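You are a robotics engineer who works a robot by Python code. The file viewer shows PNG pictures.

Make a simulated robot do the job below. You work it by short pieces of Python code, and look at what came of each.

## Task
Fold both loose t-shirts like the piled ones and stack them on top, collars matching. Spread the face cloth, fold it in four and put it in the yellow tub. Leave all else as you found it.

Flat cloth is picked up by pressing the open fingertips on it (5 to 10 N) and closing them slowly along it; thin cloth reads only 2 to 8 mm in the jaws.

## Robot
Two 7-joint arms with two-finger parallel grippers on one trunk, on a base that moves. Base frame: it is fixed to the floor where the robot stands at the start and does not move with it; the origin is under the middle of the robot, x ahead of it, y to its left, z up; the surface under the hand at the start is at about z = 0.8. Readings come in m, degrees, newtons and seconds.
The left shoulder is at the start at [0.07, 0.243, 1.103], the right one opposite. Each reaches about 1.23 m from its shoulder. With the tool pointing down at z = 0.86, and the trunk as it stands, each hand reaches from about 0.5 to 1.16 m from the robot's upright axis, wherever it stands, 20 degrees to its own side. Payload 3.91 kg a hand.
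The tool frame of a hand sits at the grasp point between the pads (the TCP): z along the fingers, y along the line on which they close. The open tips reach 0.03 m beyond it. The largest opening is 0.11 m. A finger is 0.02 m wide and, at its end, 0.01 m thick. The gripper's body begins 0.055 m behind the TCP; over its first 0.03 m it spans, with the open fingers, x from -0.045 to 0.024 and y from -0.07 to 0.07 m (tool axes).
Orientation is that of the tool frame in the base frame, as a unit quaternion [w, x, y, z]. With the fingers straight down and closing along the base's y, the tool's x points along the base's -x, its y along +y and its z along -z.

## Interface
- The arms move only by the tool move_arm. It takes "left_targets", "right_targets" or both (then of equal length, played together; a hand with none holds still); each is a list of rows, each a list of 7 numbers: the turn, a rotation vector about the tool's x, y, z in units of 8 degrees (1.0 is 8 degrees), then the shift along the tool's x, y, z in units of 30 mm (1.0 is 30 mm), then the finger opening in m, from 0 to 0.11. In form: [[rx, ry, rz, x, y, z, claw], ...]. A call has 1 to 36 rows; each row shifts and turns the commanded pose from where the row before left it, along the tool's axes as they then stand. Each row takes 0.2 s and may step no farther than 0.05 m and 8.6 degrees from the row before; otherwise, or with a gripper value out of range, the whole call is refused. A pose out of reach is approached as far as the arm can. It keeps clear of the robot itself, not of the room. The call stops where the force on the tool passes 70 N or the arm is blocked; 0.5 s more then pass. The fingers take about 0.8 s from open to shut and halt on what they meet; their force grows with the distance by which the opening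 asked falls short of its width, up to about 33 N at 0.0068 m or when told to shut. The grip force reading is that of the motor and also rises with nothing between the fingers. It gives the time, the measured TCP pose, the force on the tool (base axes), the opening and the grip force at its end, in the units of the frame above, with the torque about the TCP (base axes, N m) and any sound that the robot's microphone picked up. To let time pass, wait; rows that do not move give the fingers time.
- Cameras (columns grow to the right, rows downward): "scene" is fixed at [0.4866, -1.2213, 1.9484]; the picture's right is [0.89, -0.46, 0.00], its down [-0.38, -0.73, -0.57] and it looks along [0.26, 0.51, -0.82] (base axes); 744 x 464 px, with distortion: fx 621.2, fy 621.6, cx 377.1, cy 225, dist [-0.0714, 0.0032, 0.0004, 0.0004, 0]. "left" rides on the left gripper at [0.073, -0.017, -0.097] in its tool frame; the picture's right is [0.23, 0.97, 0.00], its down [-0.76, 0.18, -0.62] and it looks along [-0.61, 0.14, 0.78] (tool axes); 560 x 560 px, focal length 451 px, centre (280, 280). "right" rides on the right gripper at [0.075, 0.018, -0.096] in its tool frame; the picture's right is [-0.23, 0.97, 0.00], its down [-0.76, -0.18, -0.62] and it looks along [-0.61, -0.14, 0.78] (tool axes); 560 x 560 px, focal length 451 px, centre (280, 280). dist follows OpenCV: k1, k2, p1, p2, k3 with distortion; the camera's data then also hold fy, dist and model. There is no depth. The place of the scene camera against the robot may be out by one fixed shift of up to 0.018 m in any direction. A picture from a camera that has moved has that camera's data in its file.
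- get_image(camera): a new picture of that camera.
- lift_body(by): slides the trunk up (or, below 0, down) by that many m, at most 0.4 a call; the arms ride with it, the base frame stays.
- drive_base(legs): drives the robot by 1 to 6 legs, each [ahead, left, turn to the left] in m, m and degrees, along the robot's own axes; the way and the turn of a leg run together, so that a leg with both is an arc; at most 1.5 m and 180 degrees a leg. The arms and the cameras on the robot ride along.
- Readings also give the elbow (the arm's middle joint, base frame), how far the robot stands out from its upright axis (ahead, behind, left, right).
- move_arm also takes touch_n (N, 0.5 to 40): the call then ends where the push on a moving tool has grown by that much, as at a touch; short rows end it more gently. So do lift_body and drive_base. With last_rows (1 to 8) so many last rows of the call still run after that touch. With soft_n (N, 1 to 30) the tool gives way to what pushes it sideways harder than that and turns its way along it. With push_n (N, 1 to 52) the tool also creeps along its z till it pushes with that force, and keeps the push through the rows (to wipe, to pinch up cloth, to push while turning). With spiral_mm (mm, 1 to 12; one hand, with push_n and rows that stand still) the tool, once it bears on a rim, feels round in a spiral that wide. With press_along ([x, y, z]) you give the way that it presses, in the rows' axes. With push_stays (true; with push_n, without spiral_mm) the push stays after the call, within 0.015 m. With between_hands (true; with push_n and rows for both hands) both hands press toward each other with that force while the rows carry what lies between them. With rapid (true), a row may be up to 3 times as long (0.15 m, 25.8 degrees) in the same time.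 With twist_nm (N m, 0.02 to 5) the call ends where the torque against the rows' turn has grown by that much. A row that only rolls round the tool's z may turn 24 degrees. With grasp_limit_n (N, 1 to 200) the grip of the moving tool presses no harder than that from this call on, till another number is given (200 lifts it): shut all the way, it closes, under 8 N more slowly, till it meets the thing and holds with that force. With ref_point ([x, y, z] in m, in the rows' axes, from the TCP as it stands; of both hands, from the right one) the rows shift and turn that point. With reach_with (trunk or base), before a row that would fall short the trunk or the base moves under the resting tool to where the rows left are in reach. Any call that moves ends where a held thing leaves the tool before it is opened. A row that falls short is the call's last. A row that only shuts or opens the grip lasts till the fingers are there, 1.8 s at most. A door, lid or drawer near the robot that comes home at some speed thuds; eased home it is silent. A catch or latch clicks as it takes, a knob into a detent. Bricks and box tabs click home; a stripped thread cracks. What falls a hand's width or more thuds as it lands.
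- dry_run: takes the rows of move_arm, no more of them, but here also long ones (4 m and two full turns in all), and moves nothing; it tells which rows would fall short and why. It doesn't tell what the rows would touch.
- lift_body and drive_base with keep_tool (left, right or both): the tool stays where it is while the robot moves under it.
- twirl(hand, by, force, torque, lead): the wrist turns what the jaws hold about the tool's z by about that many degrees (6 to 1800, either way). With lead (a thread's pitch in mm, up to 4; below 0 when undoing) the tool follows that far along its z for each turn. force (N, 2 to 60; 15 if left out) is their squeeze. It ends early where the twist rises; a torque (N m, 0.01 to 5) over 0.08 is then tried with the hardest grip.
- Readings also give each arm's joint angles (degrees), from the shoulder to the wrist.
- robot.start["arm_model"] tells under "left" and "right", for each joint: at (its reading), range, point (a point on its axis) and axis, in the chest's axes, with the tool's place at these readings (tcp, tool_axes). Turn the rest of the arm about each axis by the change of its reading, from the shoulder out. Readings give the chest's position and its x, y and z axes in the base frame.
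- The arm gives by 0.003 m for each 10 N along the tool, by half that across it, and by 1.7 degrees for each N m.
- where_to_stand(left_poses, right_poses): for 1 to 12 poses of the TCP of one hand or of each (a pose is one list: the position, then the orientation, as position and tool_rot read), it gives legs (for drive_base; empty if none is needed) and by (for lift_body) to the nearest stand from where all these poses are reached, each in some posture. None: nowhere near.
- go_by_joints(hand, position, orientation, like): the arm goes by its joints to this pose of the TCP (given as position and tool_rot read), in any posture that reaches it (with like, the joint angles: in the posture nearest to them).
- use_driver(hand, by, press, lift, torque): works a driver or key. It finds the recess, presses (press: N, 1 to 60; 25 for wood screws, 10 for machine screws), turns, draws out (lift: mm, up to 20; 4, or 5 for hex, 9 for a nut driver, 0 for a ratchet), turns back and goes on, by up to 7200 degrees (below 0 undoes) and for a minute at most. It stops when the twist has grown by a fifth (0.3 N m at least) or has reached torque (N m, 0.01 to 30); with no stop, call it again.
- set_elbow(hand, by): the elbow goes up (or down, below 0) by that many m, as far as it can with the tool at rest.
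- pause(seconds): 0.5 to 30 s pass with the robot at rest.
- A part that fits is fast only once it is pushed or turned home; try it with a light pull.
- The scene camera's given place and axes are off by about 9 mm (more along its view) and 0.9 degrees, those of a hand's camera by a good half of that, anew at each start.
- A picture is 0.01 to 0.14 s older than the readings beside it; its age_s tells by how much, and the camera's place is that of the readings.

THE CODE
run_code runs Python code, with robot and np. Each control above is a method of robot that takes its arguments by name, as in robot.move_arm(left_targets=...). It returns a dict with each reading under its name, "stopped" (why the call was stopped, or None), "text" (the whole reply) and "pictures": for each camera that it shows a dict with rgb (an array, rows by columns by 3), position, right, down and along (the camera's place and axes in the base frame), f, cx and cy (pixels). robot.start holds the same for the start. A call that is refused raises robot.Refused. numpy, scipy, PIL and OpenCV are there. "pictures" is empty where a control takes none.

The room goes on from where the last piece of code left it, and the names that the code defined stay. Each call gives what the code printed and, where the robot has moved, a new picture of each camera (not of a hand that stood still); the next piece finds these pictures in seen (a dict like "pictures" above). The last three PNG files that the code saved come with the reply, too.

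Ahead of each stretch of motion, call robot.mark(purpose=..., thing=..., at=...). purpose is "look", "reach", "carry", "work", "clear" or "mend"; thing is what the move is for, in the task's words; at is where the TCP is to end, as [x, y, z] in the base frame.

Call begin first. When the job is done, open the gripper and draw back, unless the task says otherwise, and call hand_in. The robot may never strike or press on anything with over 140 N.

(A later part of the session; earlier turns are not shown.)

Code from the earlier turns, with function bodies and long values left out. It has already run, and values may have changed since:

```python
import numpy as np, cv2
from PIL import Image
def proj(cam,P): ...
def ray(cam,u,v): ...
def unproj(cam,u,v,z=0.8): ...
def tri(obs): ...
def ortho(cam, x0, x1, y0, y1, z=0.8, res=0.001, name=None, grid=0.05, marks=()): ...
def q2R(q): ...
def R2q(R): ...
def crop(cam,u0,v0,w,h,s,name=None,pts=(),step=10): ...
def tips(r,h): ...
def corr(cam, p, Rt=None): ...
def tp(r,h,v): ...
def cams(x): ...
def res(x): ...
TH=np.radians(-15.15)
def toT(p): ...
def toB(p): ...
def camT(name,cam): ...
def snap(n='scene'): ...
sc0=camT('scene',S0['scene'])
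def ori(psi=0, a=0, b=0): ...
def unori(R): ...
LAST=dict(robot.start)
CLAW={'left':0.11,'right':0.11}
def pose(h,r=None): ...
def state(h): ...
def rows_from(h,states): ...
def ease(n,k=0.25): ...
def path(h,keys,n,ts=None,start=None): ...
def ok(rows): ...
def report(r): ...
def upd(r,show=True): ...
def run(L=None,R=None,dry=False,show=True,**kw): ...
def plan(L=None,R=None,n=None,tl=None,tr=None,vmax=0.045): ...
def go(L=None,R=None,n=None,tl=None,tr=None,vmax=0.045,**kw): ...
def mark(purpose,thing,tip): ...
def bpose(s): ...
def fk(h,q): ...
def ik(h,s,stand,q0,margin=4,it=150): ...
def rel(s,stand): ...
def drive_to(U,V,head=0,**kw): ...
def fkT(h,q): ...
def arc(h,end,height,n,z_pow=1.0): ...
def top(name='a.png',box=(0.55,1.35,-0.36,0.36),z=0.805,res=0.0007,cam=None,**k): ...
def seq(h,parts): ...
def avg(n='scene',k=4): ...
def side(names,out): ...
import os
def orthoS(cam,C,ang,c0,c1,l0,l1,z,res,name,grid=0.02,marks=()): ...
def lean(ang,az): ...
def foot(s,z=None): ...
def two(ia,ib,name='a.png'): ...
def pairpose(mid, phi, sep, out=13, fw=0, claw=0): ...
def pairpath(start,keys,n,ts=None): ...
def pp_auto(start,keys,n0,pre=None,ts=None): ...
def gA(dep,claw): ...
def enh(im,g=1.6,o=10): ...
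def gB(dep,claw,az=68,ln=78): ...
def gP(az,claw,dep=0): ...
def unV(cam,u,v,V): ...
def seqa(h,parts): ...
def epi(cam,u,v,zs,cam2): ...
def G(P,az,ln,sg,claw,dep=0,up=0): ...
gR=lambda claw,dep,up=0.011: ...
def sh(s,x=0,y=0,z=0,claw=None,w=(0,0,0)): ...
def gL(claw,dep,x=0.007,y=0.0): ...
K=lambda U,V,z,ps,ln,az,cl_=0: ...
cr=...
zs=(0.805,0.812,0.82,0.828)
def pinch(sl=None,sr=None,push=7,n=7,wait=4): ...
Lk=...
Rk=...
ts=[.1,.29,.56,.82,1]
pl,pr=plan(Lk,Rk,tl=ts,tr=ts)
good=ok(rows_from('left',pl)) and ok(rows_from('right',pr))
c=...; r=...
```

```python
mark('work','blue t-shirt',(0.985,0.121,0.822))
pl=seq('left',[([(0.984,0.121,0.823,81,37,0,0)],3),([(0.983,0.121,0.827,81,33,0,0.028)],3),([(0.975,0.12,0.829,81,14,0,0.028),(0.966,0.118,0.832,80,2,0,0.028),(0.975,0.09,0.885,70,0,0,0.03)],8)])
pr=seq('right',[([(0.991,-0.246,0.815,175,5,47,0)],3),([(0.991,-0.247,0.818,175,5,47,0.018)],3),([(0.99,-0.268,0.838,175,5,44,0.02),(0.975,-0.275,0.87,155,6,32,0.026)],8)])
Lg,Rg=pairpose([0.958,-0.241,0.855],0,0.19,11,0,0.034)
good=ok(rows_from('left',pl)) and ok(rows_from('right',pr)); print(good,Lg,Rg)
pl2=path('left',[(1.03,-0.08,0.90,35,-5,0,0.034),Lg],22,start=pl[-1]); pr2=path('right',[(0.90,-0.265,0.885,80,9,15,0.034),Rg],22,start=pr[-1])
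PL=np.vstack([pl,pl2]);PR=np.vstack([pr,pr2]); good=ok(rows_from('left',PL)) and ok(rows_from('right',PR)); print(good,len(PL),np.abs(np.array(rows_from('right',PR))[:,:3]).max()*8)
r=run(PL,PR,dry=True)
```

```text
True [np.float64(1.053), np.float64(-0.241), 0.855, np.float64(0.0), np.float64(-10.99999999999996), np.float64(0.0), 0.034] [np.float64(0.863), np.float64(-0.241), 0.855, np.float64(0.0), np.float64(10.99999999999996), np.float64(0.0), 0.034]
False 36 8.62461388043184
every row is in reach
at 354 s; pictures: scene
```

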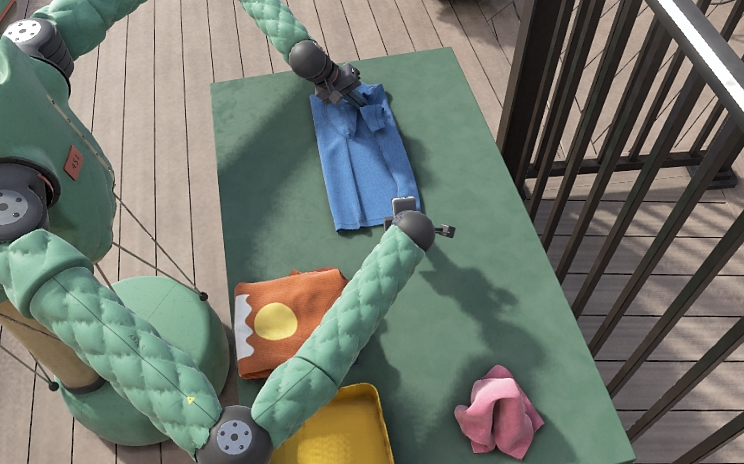

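```python
pr=seq('right',[([(0.991,-0.246,0.815,175,5,47,0)],3),([(0.991,-0.247,0.818,175,5,47,0.018)],3),([(0.99,-0.268,0.838,170,5,43,0.02),(0.975,-0.275,0.87,146,6,32,0.026)],8)])
pr2=path('right',[(0.90,-0.265,0.885,73,9,16,0.034),Rg],22,start=pr[-1])
PR=np.vstack([pr,pr2]); good=ok(rows_from('left',PL)) and ok(rows_from('right',PR)); print(good)
r=run(PL,PR,dry=True)
if good and 'every row' in r['text']:
    mark('reach','blue t-shirt',Rg); r=run(PL,PR); c=top()
    cl=avg('left',3);cr=avg('right',3)
    ortho(cl,0.8,1.12,-0.32,-0.12,z=0.808,res=0.0004,grid=0.02,name='b.png');ortho(cr,0.8,1.12,-0.32,-0.12,z=0.808,res=0.0004,grid=0.02,name='b2.png');side(['b.png','b2.png'],'b.png');os.remove('b2.png')
```

```text
True
every row is in reach
t 361.6 stopped: None
  left tip [ 1.0521 -0.2406  0.8562] ori [  0.  -10.6  -0. ] open 0.0343 grip 0.1 F [0.1, 0.0, 0.5] q [90.0, 5.9, -93.5, 67.2, -79.7, 91.9, -119.5] elb [0.81 0.17 1.1 ]
  right tip [ 0.863  -0.2412  0.8552] ori [-0.2 11.   0.2] open 0.0347 grip 0.1 F [-0.2, -0.3, -0.1] q [90.3, 49.4, -94.3, 124.8, 76.7, -83.6, 77.3] elb [ 0.66 -0.72  1.11]
at 362 s; pictures: scene, right, left, a.png, b.png
```

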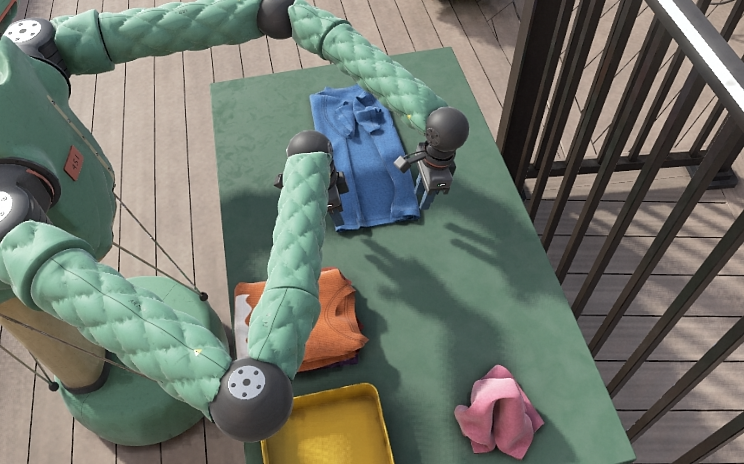

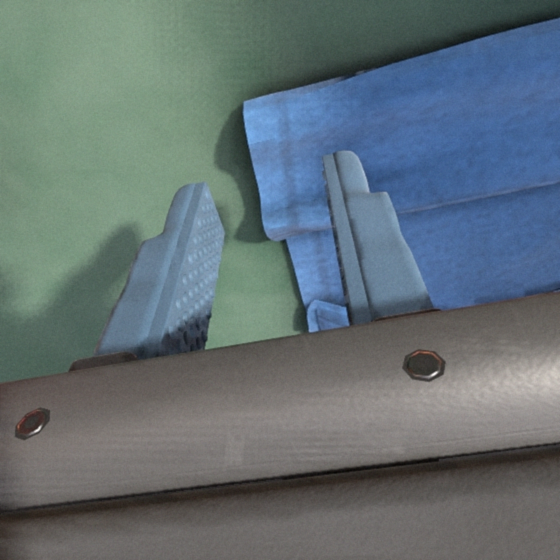

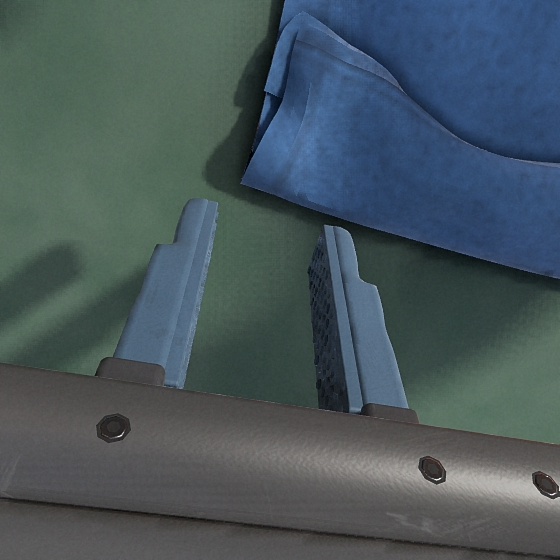

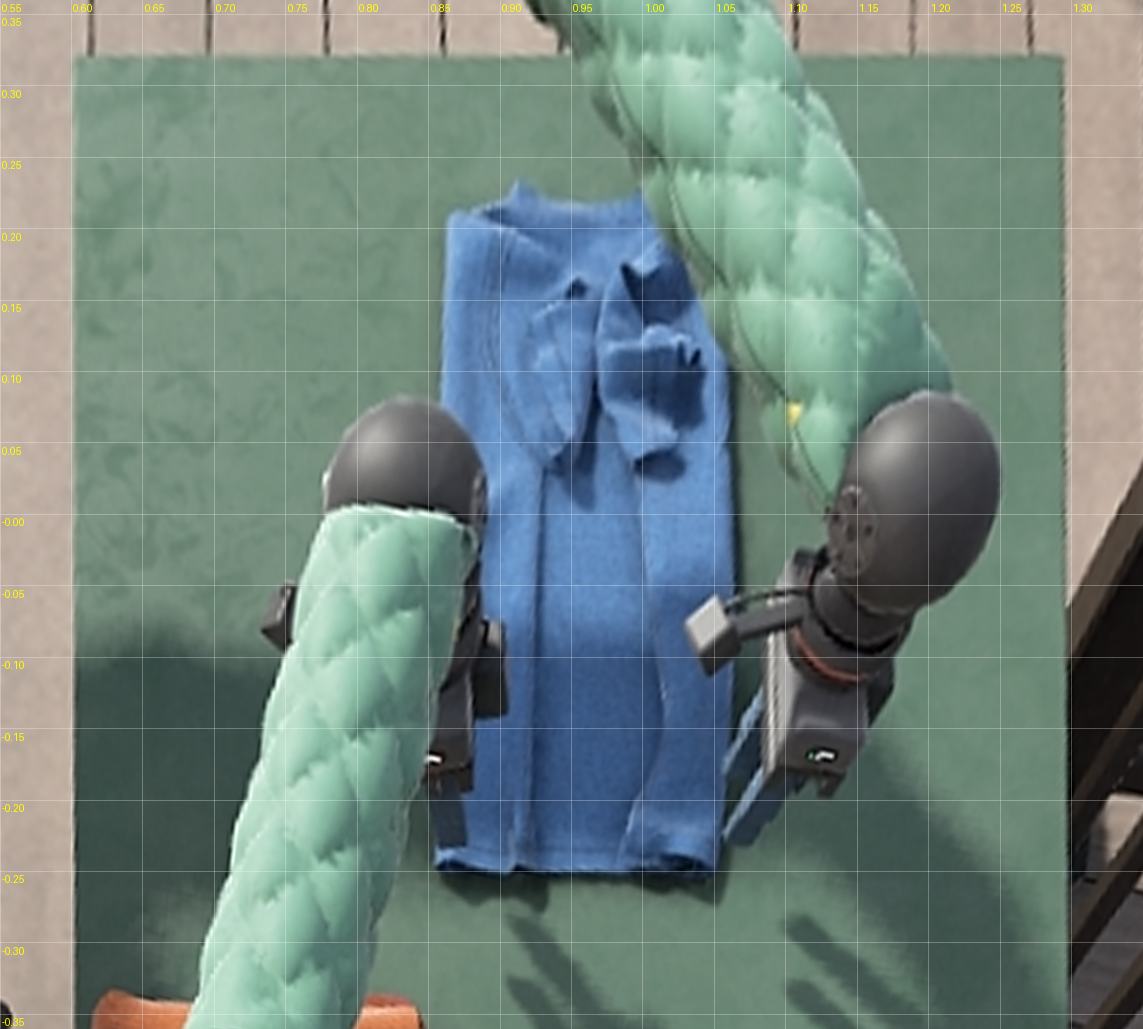

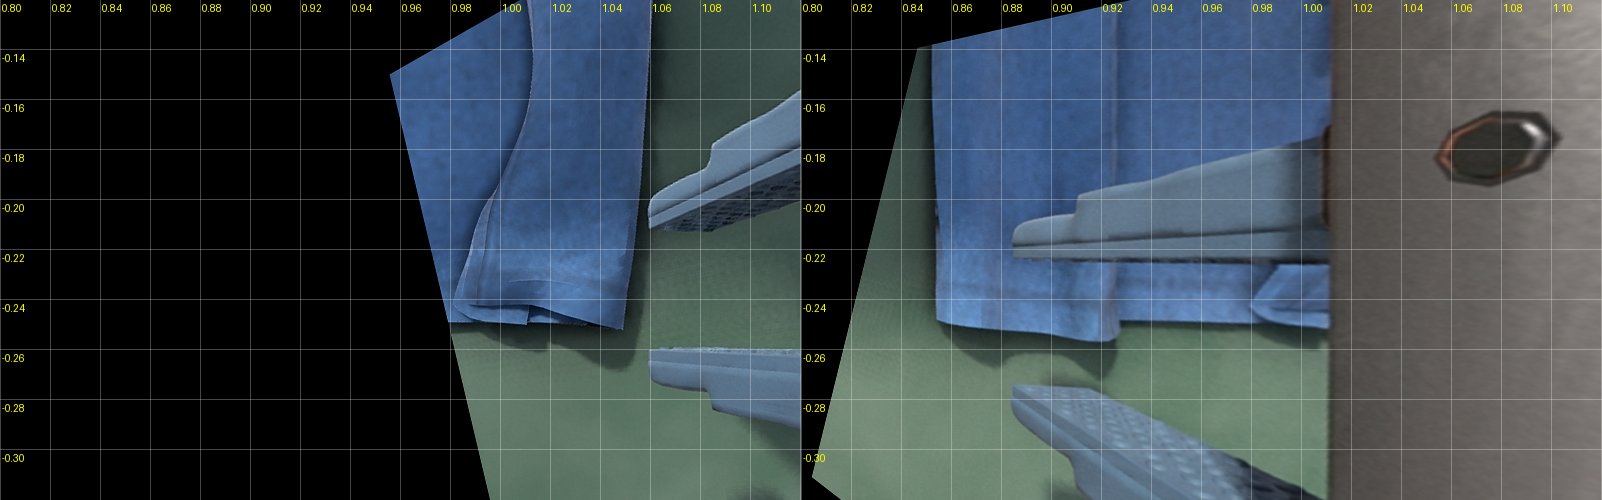

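```python
Lg,Rg=pairpose([0.952,-0.2395,0.811],0,0.182,6,-4,0.034); print(np.round(Lg,3),np.round(Rg,3))
mark('reach','blue t-shirt',Rg); go([Lg],[Rg],n=5,show=False)
mark('work','blue t-shirt',(0.861,-0.225,0.805))
r=pinch(+1,+1,push=8,n=6,wait=3)
cl=avg('left',2);cr=avg('right',2); two(enh(crop(cl,150,90,240,240,3.3,step=20),1.4,5),enh(crop(cr,150,50,240,240,3.3,step=20),1.4,5),'a.png')
```

```text
[ 1.043 -0.24   0.811  0.21  -6.005  3.985  0.034] [ 0.861 -0.24   0.811 -0.21   6.005  3.985  0.034]
t 365.5 stopped: None
  left tip [ 1.0415 -0.2243  0.8024] ori [-0.1 -5.8  3.7] open 0.0034 grip 7.0 F [-1.2, -2.2, 8.7] q [88.7, 7.4, -97.3, 72.1, -85.7, 88.3, -116.3] elb [0.81 0.19 1.09]
  right tip [ 0.8625 -0.2247  0.8029] ori [-0.2  6.5  3.5] open 0.0034 grip 9.9 F [-1.4, -1.9, 8.1] q [85.2, 48.1, -94.3, 121.7, 77.5, -79.6, 75.5] elb [ 0.66 -0.71  1.07]
at 366 s; pictures: scene, right, left, a.png
```

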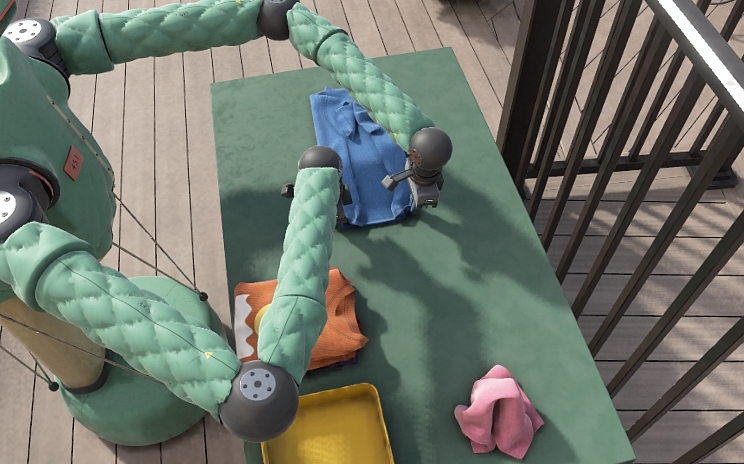

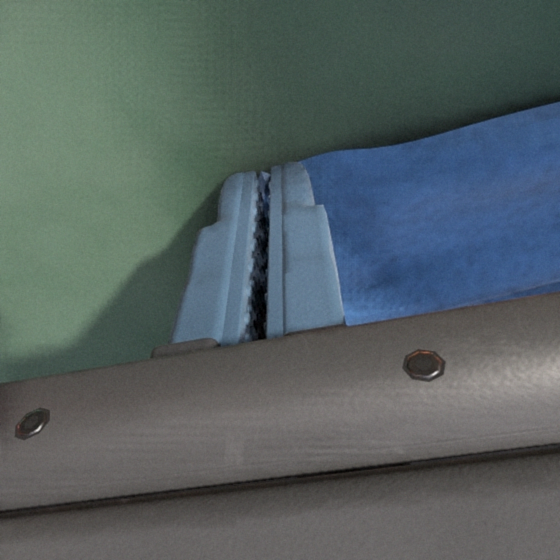

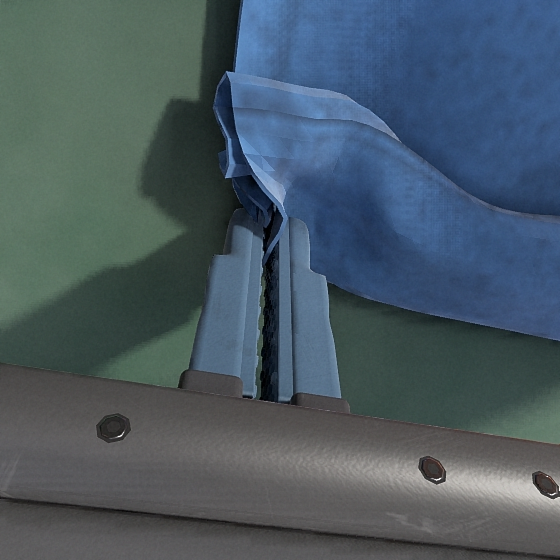

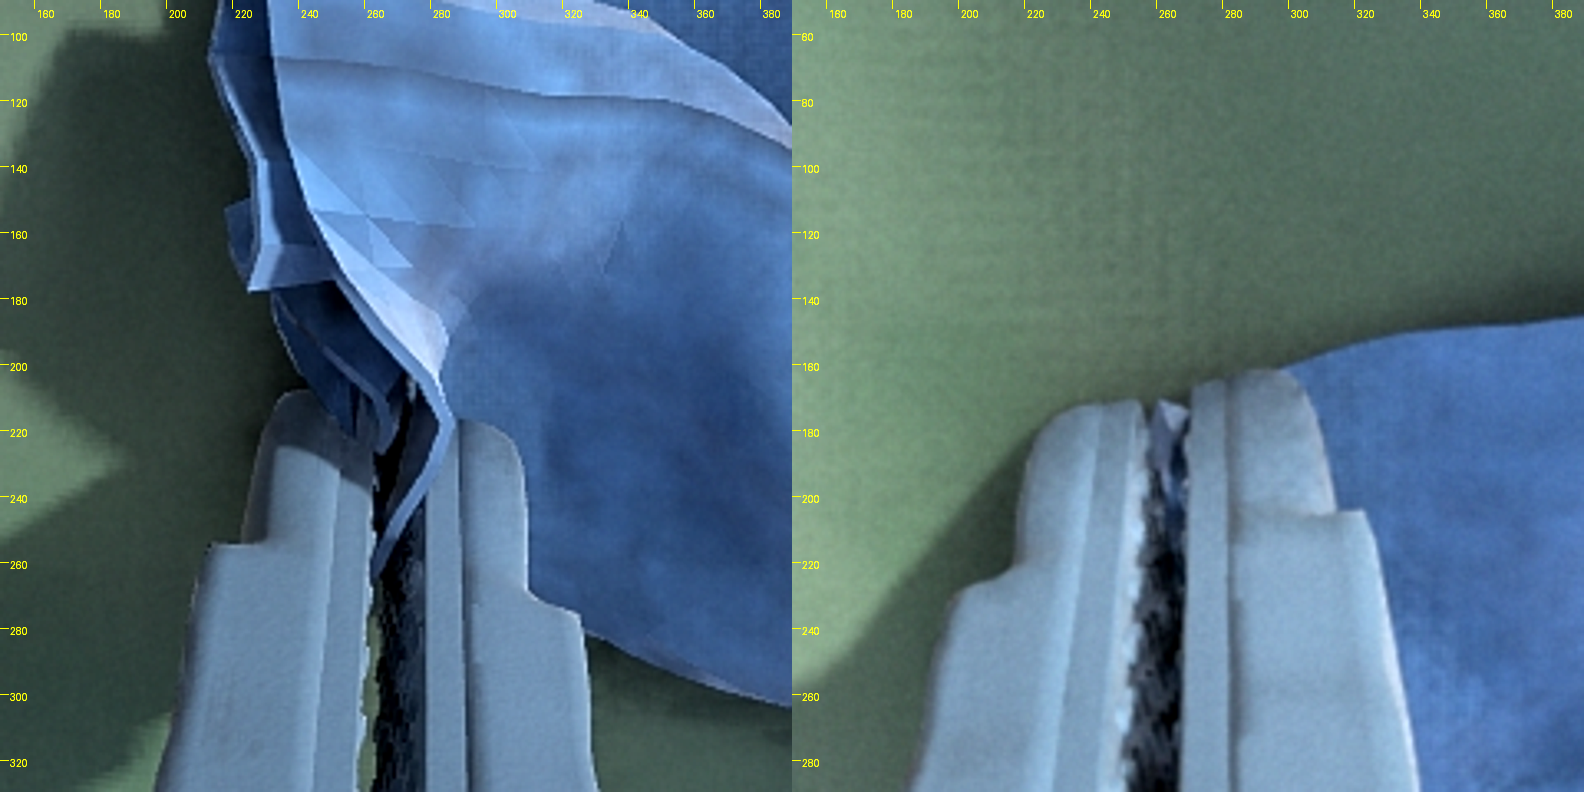

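```python
PS=[0.952,-0.2245,0.8035,0,0.179,6,-4,0]
k=[[0.952,-0.222,0.832,0,0.183,7,-8,0],[0.954,-0.172,0.912,0,0.188,9,-2,0],[0.957,-0.03,0.968,0,0.189,12,16,0],[0.96,0.10,0.928,0,0.189,14,33,0],[0.961,0.166,0.851,0,0.189,14,44,0]]
pl,pr=pp_auto(PS,k,24,ts=[.07,.25,.53,.8,1]); r=run(pl,pr,dry=True)
if 'every row' in r['text']:
    mark('work','blue t-shirt',pl[-1]); r=run(pl,pr); PS=k[-1]; c=top(z=0.82)
```

```text
every row is in reach
t 370.8 stopped: None
  left tip [1.0545 0.1666 0.8491] ori [ -5.5 -15.4 -42.9] open 0.0034 grip 6.8 F [0.0, -0.8, 0.6] q [74.1, 46.5, -74.5, 78.5, -57.2, 84.0, -157.8] elb [0.65 0.52 1.01]
  right tip [0.8655 0.1664 0.8502] ori [  5.8  15.3 -42.5] open 0.0034 grip 9.5 F [0.0, -0.4, 0.0] q [105.8, -16.5, -117.0, 81.2, 97.0, -105.0, 85.4] elb [ 0.76 -0.15  1.23]
at 371 s; pictures: scene, right, left, a.png
```

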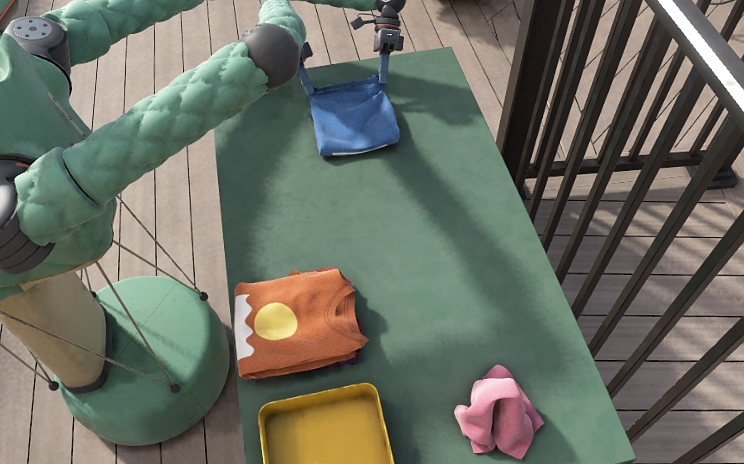

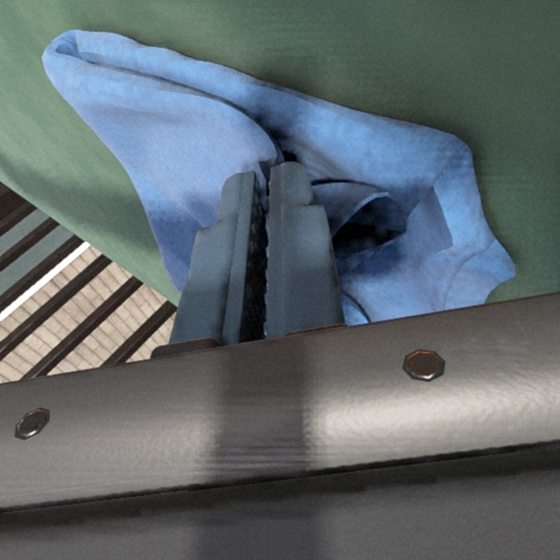

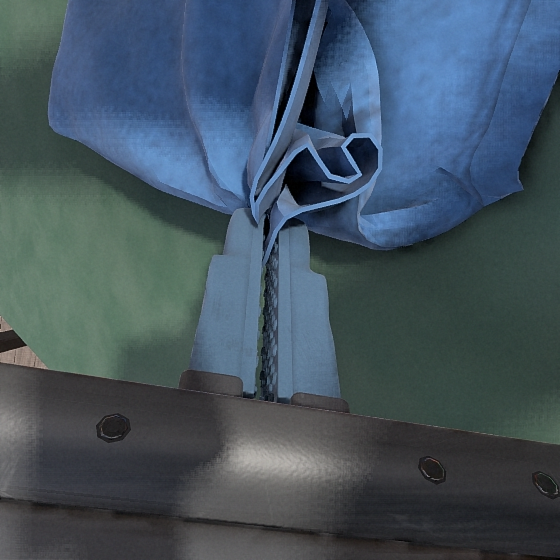

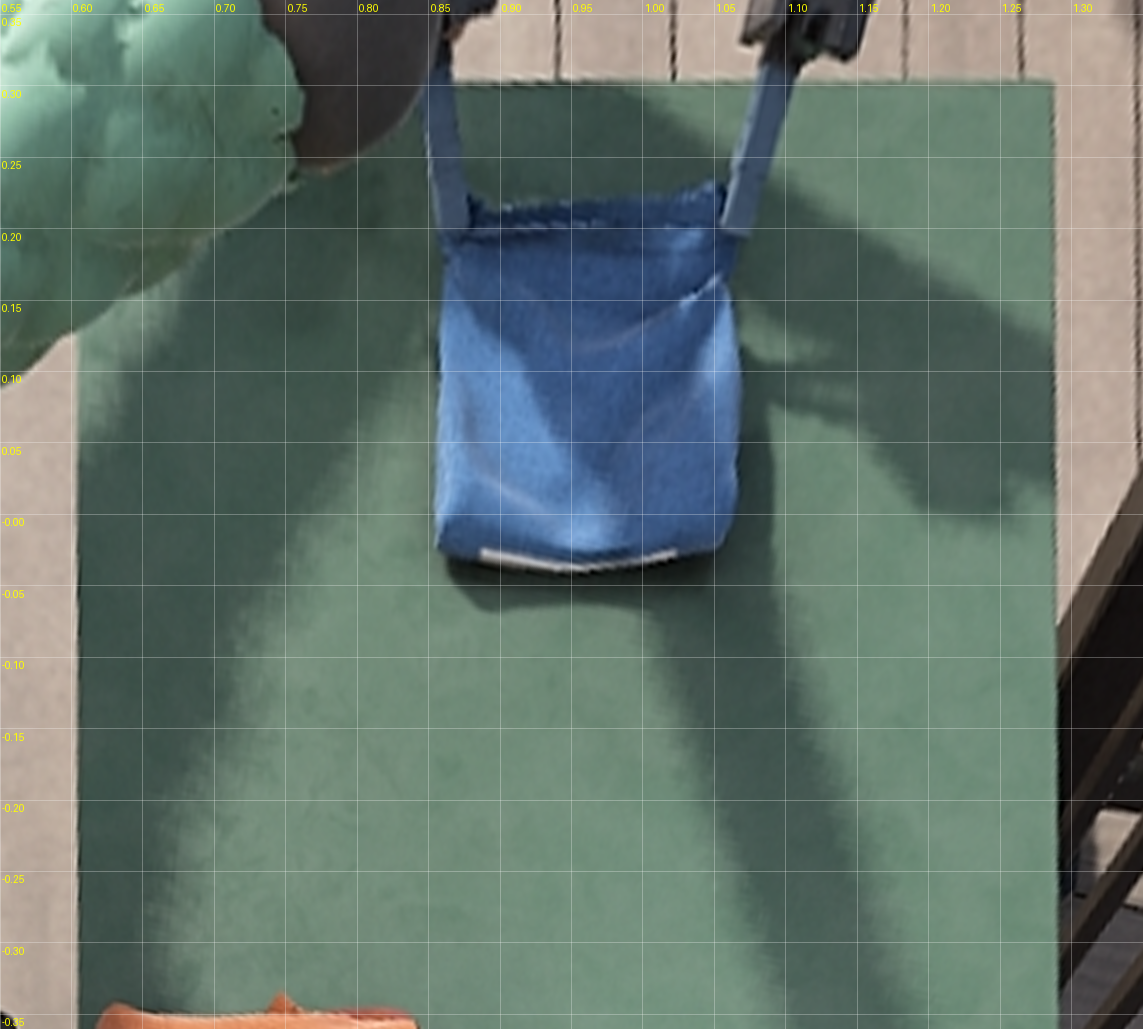

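```python
k1=[[0.961,0.187,0.831,0,0.189,14,47,0]]
a=pairpath(PS,k1,4)
k2=[[0.961,0.189,0.833,0,0.189,14,44,0.028]]; b=pairpath(k1[-1],k2,3); b[0][:,6]=0.028;b[1][:,6]=0.028
k3=[[0.961,0.205,0.827,0,0.189,13,22,0.028],[0.961,0.228,0.823,0,0.191,12,6,0.028],[0.961,0.243,0.828,0,0.195,12,0,0.028],[0.961,0.22,0.885,0,0.195,12,0,0.032],[0.958,0.07,0.90,0,0.185,10,-2,0.04],[0.957,-0.005,0.872,0,0.178,8,-4,0.042]]
pl,pr=pp_auto(k2[-1],k3,22,pre=(np.vstack([a[0],b[0]]),np.vstack([a[1],b[1]])),ts=[.15,.28,.38,.55,.82,1]); r=run(pl,pr,dry=True)
if 'every row' in r['text']:
    mark('work','blue t-shirt',pr[-1]); r=run(pl,pr); PS=k3[-1]; c=top(z=0.82)
    cl=avg('left',3);cr=avg('right',3)
    ortho(cl,0.8,1.12,-0.08,0.2,z=0.818,res=0.0004,grid=0.02,name='b.png');ortho(cr,0.8,1.12,-0.08,0.2,z=0.818,res=0.0004,grid=0.02,name='b2.png');side(['b.png','b2.png'],'b.png');os.remove('b2.png')
```

```text
every row is in reach
t 377.3 stopped: None
  left tip [ 1.0465 -0.0057  0.8717] ori [ 0.5 -8.   3.8] open 0.0425 grip 0.1 F [0.3, 0.0, 0.2] q [89.5, 27.3, -90.5, 84.4, -86.3, 96.9, -122.9] elb [0.76 0.37 1.1 ]
  right tip [ 0.8678 -0.0048  0.8728] ori [-0.3  8.   3.6] open 0.0405 grip 0.1 F [-0.3, -0.3, -0.2] q [102.6, 23.0, -105.2, 112.8, 88.3, -72.2, 90.8] elb [ 0.78 -0.51  1.21]
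at 377 s; pictures: scene, right, left, a.png, b.png
```

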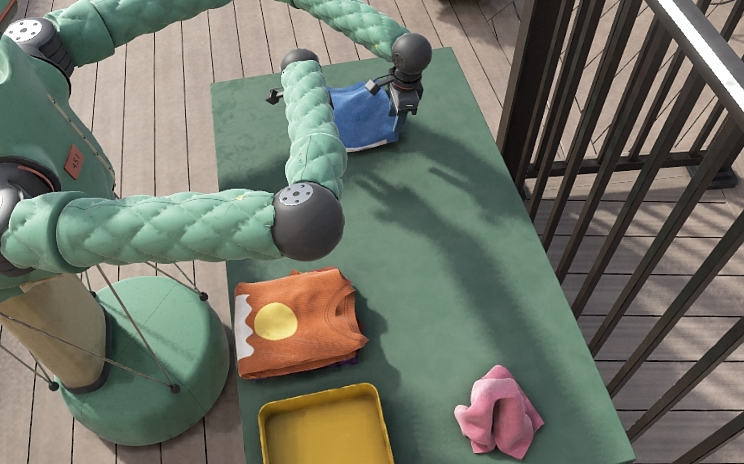

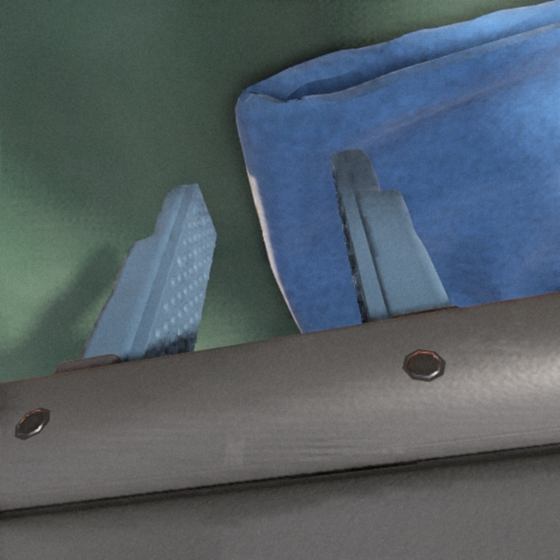

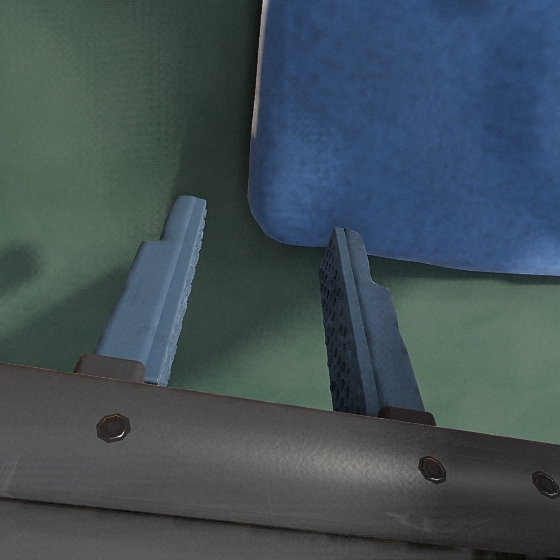

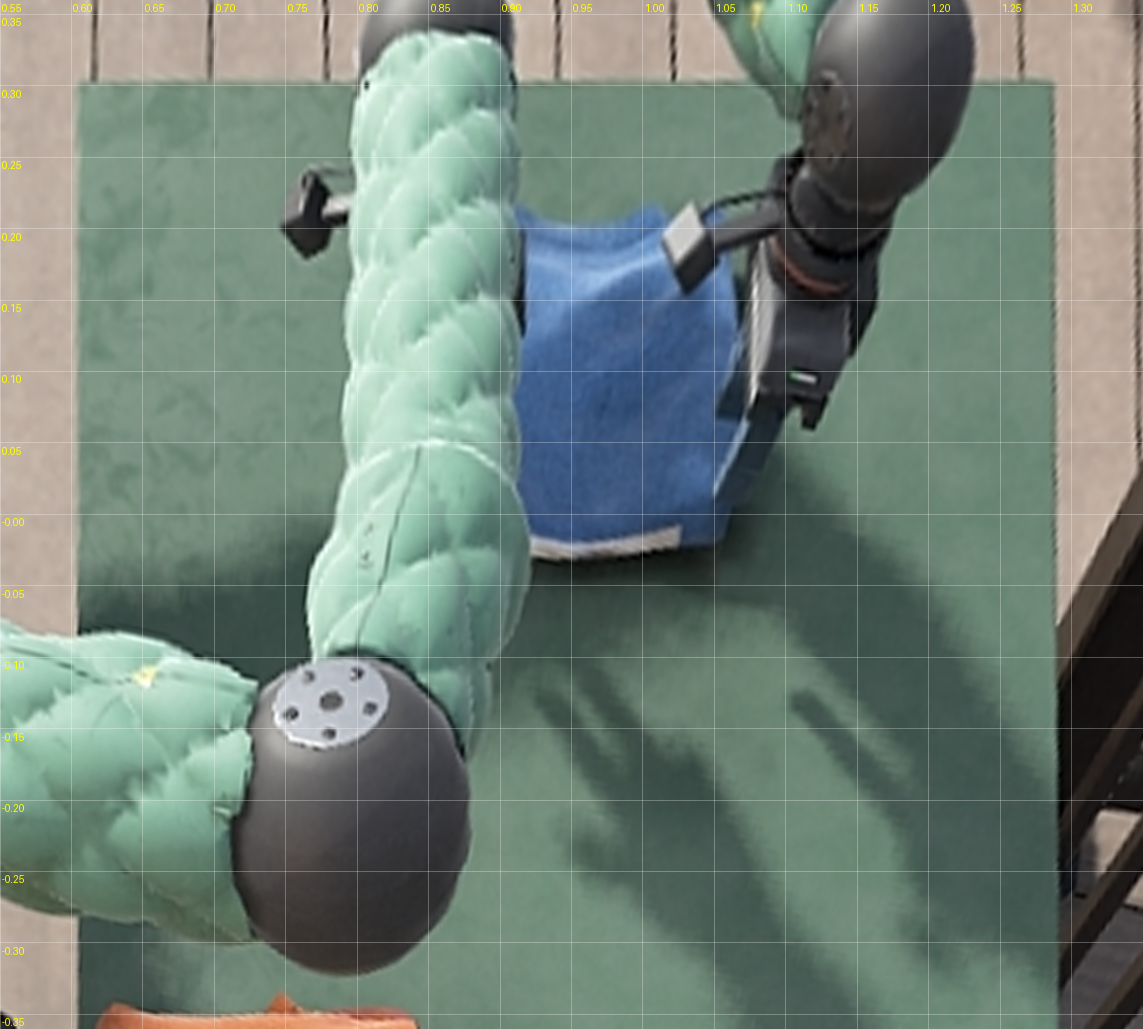

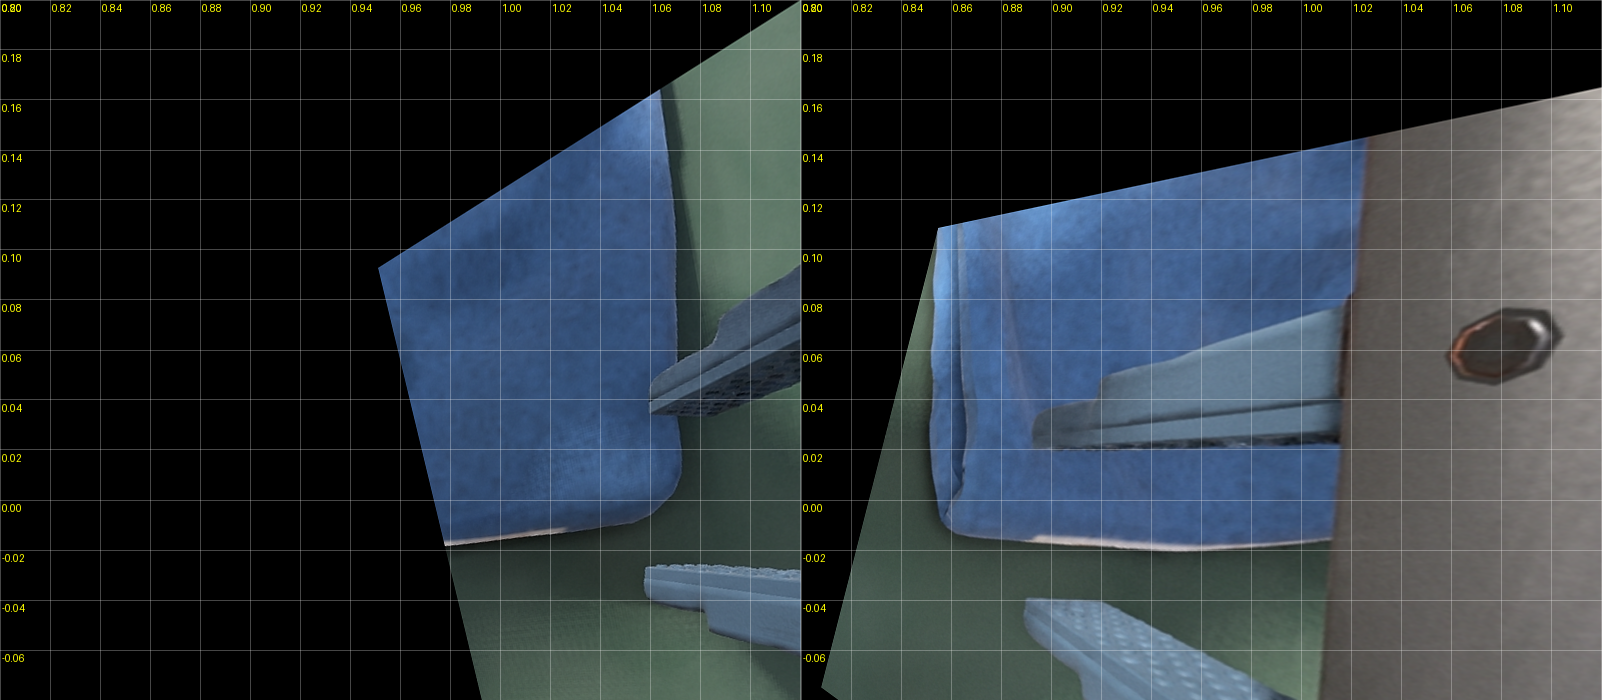

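```python
Lg,Rg=pairpose([0.96,0.001,0.815],0,0.168,6,-6,0.04); Lg[1]+=0.002;Rg[1]-=0.001
mark('reach','blue t-shirt',Rg); go([Lg],[Rg],n=6,show=False)
mark('work','blue t-shirt',(0.876,0.018,0.808))
r=pinch(+1,+1,push=7,n=7,wait=3)
cl=avg('left',2);cr=avg('right',2); two(enh(crop(cl,150,90,240,240,3.3,step=20),1.4,5),enh(crop(cr,150,50,240,240,3.3,step=20),1.4,5),'a.png')
Image.fromarray(sc0['rgb']).resize((1116,696)).save('b.png')
```

```text
t 381.6 stopped: None
  left tip [1.0426 0.0223 0.8082] ori [-0.1 -5.9  6. ] open 0.0078 grip 22.0 F [-1.6, -1.5, 6.8] q [86.7, 29.5, -93.1, 86.4, -91.6, 93.5, -123.7] elb [0.75 0.39 1.08]
  right tip [0.877  0.0187 0.8095] ori [-0.2  6.1  6.1] open 0.0068 grip 18.7 F [0.3, -2.4, 5.8] q [97.5, 20.8, -106.7, 109.1, 85.4, -67.9, 90.1] elb [ 0.79 -0.49  1.16]
at 382 s; pictures: scene, right, left, a.png, b.png
```

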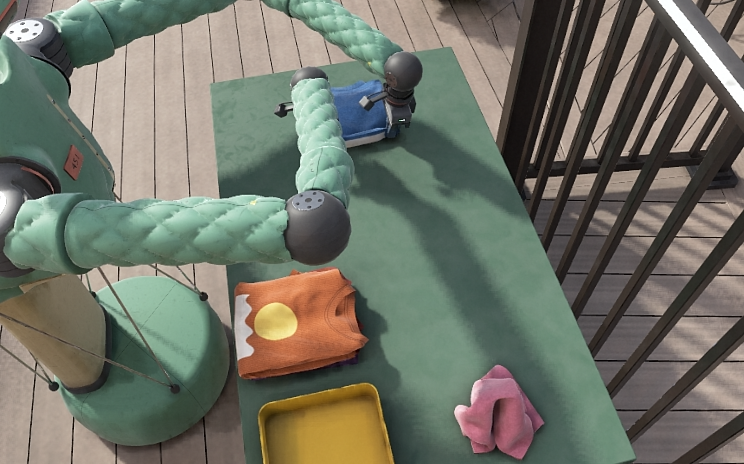

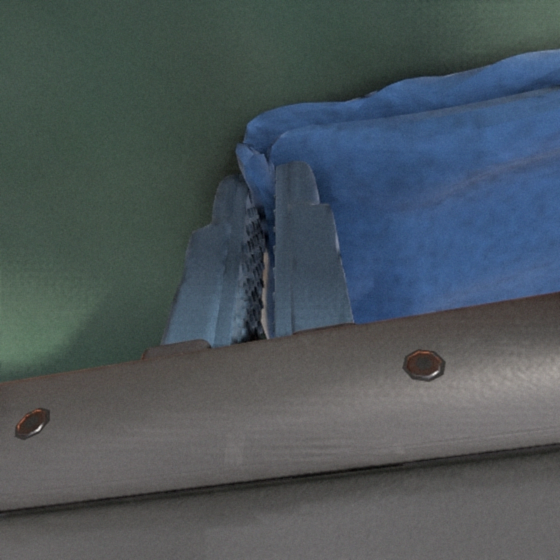

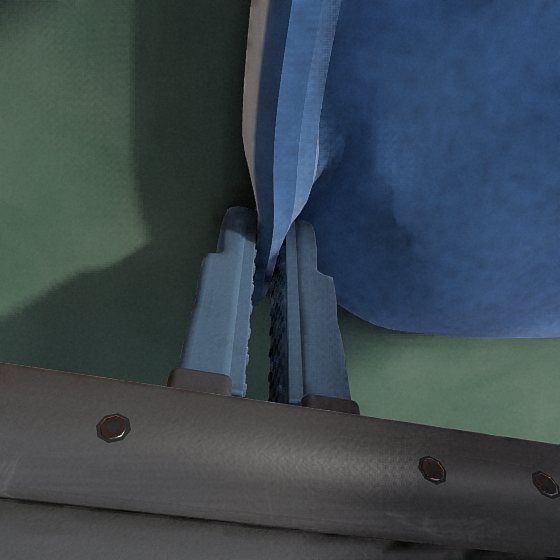

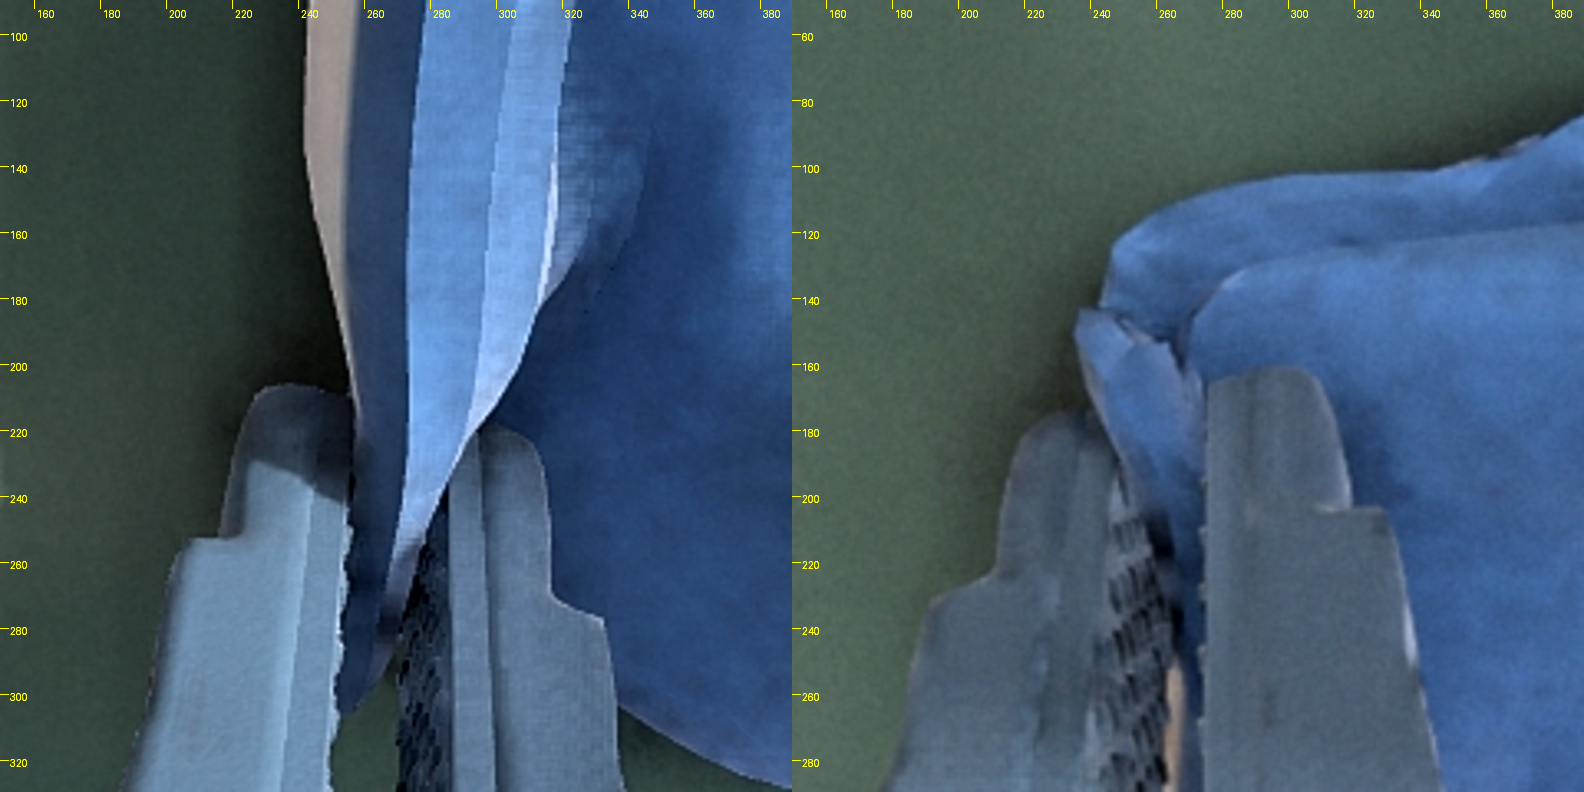

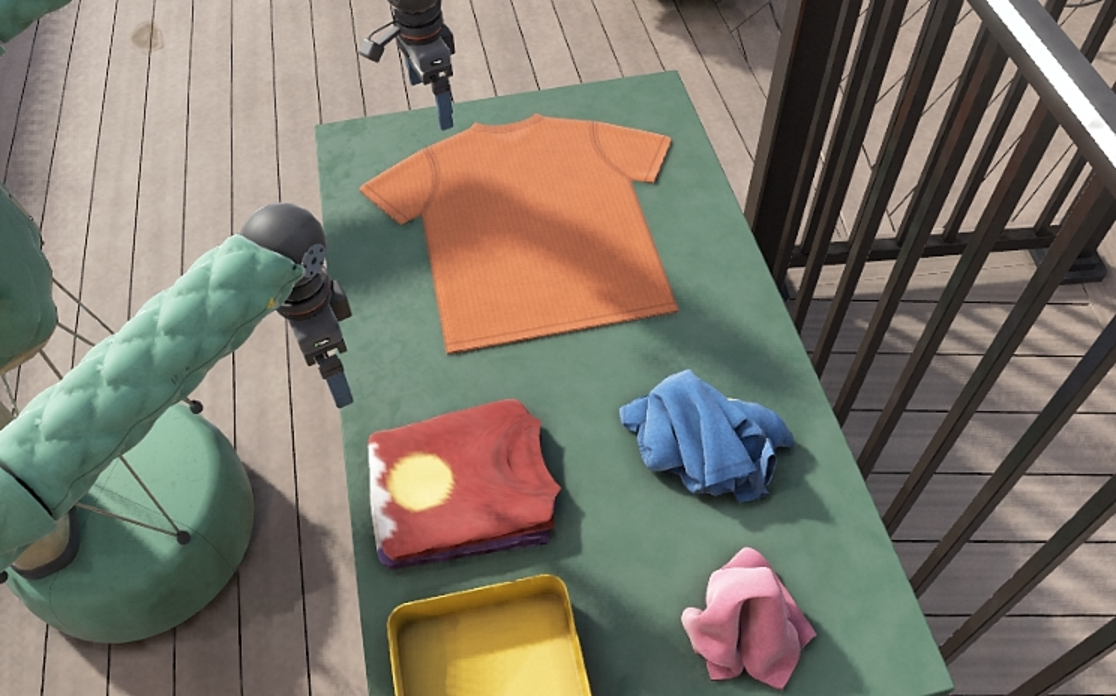

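```python
PS=[0.9598,0.0205,0.809,0,0.1656,6,-6,0]
dU,dV=0.20,0.03
kc=[[0.96,0.02,0.87,0,0.168,8,-3,0],[0.965,0.0,1.0,8,0.17,10,4,0],[0.99,-0.12,1.10,38,0.17,11,12,0],[1.05,-0.32,1.125,75,0.17,12,17,0],[0.90+dU,-0.468+dV,1.125,90,0.17,12,20,0]]
kl=[[0.85+dU,-0.468+dV,1.08,90,0.17,12,22,0],[0.74+dU,-0.468+dV,1.0,90,0.17,12,35,0],[0.67+dU,-0.468+dV,0.92,90,0.17,12,52,0],[0.645+dU,-0.468+dV,0.885,90,0.17,10,66,0],[0.58+dU,-0.468+dV,0.91,90,0.19,10,60,0.03]]
pl,pr=pairpath(PS,kc+kl,36); r=run(pl,pr,dry=True)
```

```text
every row is in reach
at 382 s; pictures: scene
```

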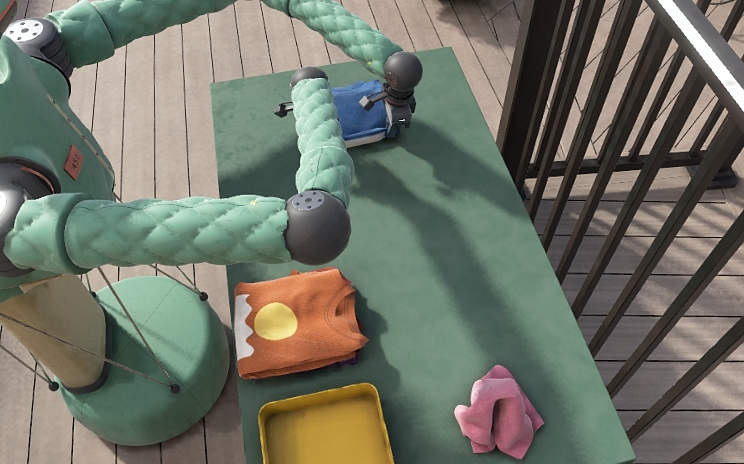

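```python
for dU,dV in[(0,0),(0.1,0.0)]:
    kc_=[[0.96,0.02,0.87,0,0.168,8,-3,0],[0.965,0.0,1.0,8,0.17,10,4,0],[0.96,-0.12,1.10,38,0.17,11,12,0],[0.93+dU/2,-0.32,1.125,75,0.17,12,12,0],[0.90+dU,-0.468+dV,1.125,90,0.17,12,12,0]]
    kl=[[0.85+dU,-0.468+dV,1.08,90,0.17,12,18,0],[0.74+dU,-0.468+dV,1.0,90,0.17,12,32,0],[0.67+dU,-0.468+dV,0.92,90,0.17,12,48,0],[0.645+dU,-0.468+dV,0.885,90,0.17,10,62,0],[0.60+dU,-0.468+dV,0.91,90,0.19,10,55,0.03]]
    pl,pr=pairpath(PS,kc_+kl,36); r=run(pl,pr,dry=True)
```

```text
right hand would fall short: row 29, 30, 31, 32, 33, 34, 35, 36 (row 29: joint 4 at its end (1 is at the shoulder); short by 0.01 m and 1.0 degrees; the last pose is in reach with the trunk moved by 0.2 m; with reach_with the robot looks for a place from which the rows are in reach)
right hand would fall short: row 33, 34, 35, 36 (row 33: joint 4 at its end (1 is at the shoulder); short by 0.005 m and 0.0 degrees; the last pose is in reach with the trunk moved by 0.1 m; with reach_with the robot looks for a place from which the rows are in reach)
at 382 s; pictures: scene
```

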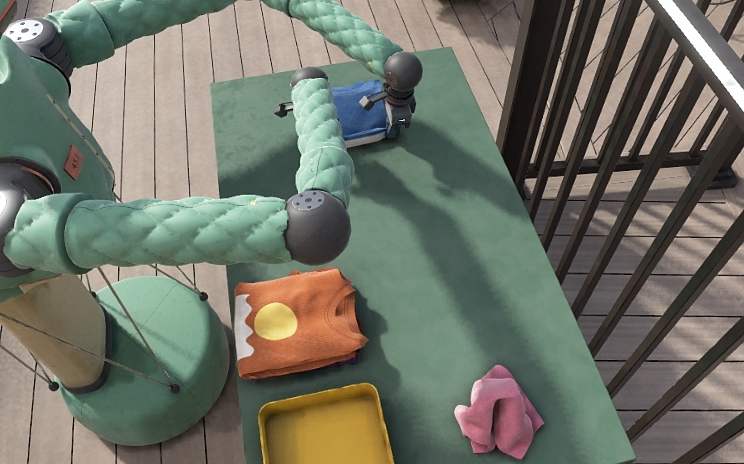

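```python
dU,dV=0.20,0.03
kc=[[0.96,0.02,0.87,0,0.168,8,-3,0],[0.965,0.005,1.0,6,0.17,10,4,0],[0.99,-0.11,1.10,36,0.17,11,12,0],[1.05,-0.31,1.125,74,0.17,12,17,0],[0.91+dU,-0.468+dV,1.125,90,0.17,12,20,0]]
pl,pr=pp_auto(PS,kc,32,ts=[.1,.28,.52,.8,1]); r=run(pl,pr,dry=True)
if 'every row' in r['text']:
    mark('carry','blue t-shirt',pr[-1]); r=run(pl,pr); PS=kc[-1]
```

```text
every row is in reach
t 388.6 stopped: None
  left tip [ 1.1114 -0.3528  1.1217] ori [ 88.   19.8 -12.2] open 0.0071 grip 19.3 F [0.1, -0.4, -0.2] q [104.8, 0.7, -87.4, 65.6, -90.8, 79.0, -26.3] elb [0.79 0.12 1.25]
  right tip [ 1.1105 -0.5224  1.1214] ori [91.7 19.6 11.9] open 0.0065 grip 16.3 F [0.0, 0.1, -0.6] q [108.7, 57.3, -93.3, 84.5, 99.9, -80.0, -63.2] elb [ 0.59 -0.77  1.21]
at 389 s; pictures: scene, right, left
```

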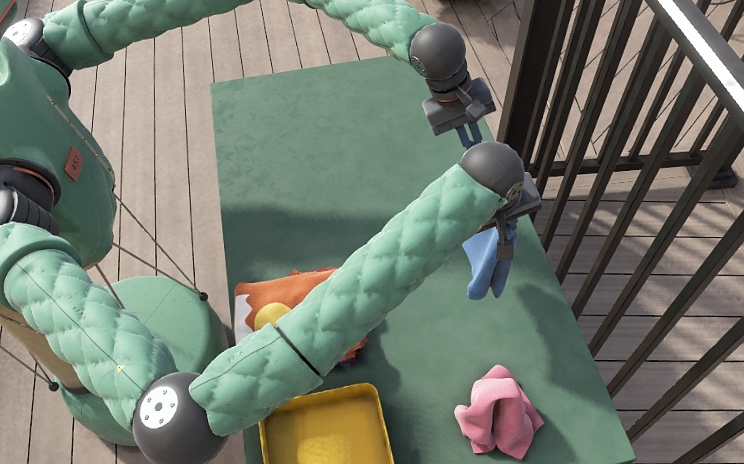

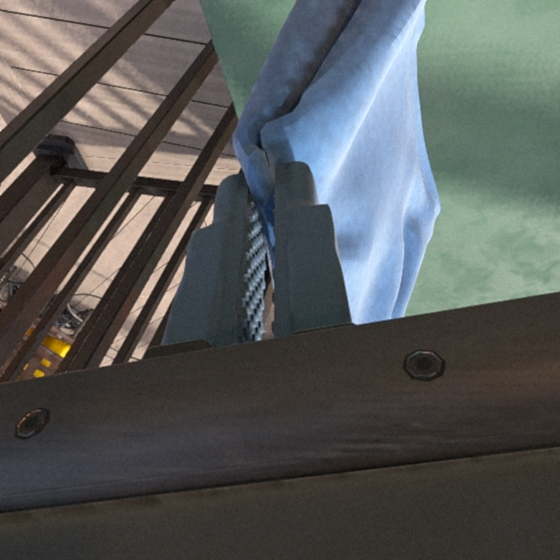

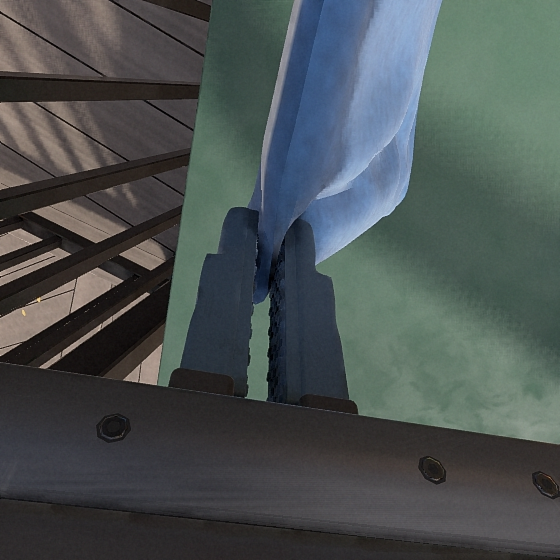

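```python
mark('carry','blue t-shirt',(0.91,-0.553,1.12))
x,y,hd=LAST['robot x, y, heading']; st=toT([x,y,0]); print(st,hd-np.degrees(TH))
r=drive_to(st[0]-dU,st[1]-dV,hd-np.degrees(TH))
c=avg(k=4); enh(crop(c,220,150,260,260,4,step=20),1.2,5).save('a.png')
```

```text
[ 0.19836536 -0.0951653   0.        ] 0.9499999999999993
t 391.0 stopped: None
  left tip [ 0.9131 -0.3828  1.1203] ori [ 88.   19.8 -11.8] open 0.0071 grip 19.5 F [-0.3, -0.4, -0.8] q [105.1, 1.3, -87.3, 66.6, -90.8, 79.3, -26.0] elb [0.59 0.1  1.25]
  right tip [ 0.9132 -0.5524  1.1191] ori [92.3 19.6 12.5] open 0.0065 grip 17.0 F [0.2, -0.1, -0.3] q [108.9, 57.5, -93.1, 85.2, 99.9, -79.9, -63.0] elb [ 0.39 -0.8   1.21]
stand [ 0.00088184 -0.12646483  0.        ] 1.1499999999999986
at 391 s; pictures: scene, right, left, a.png
```

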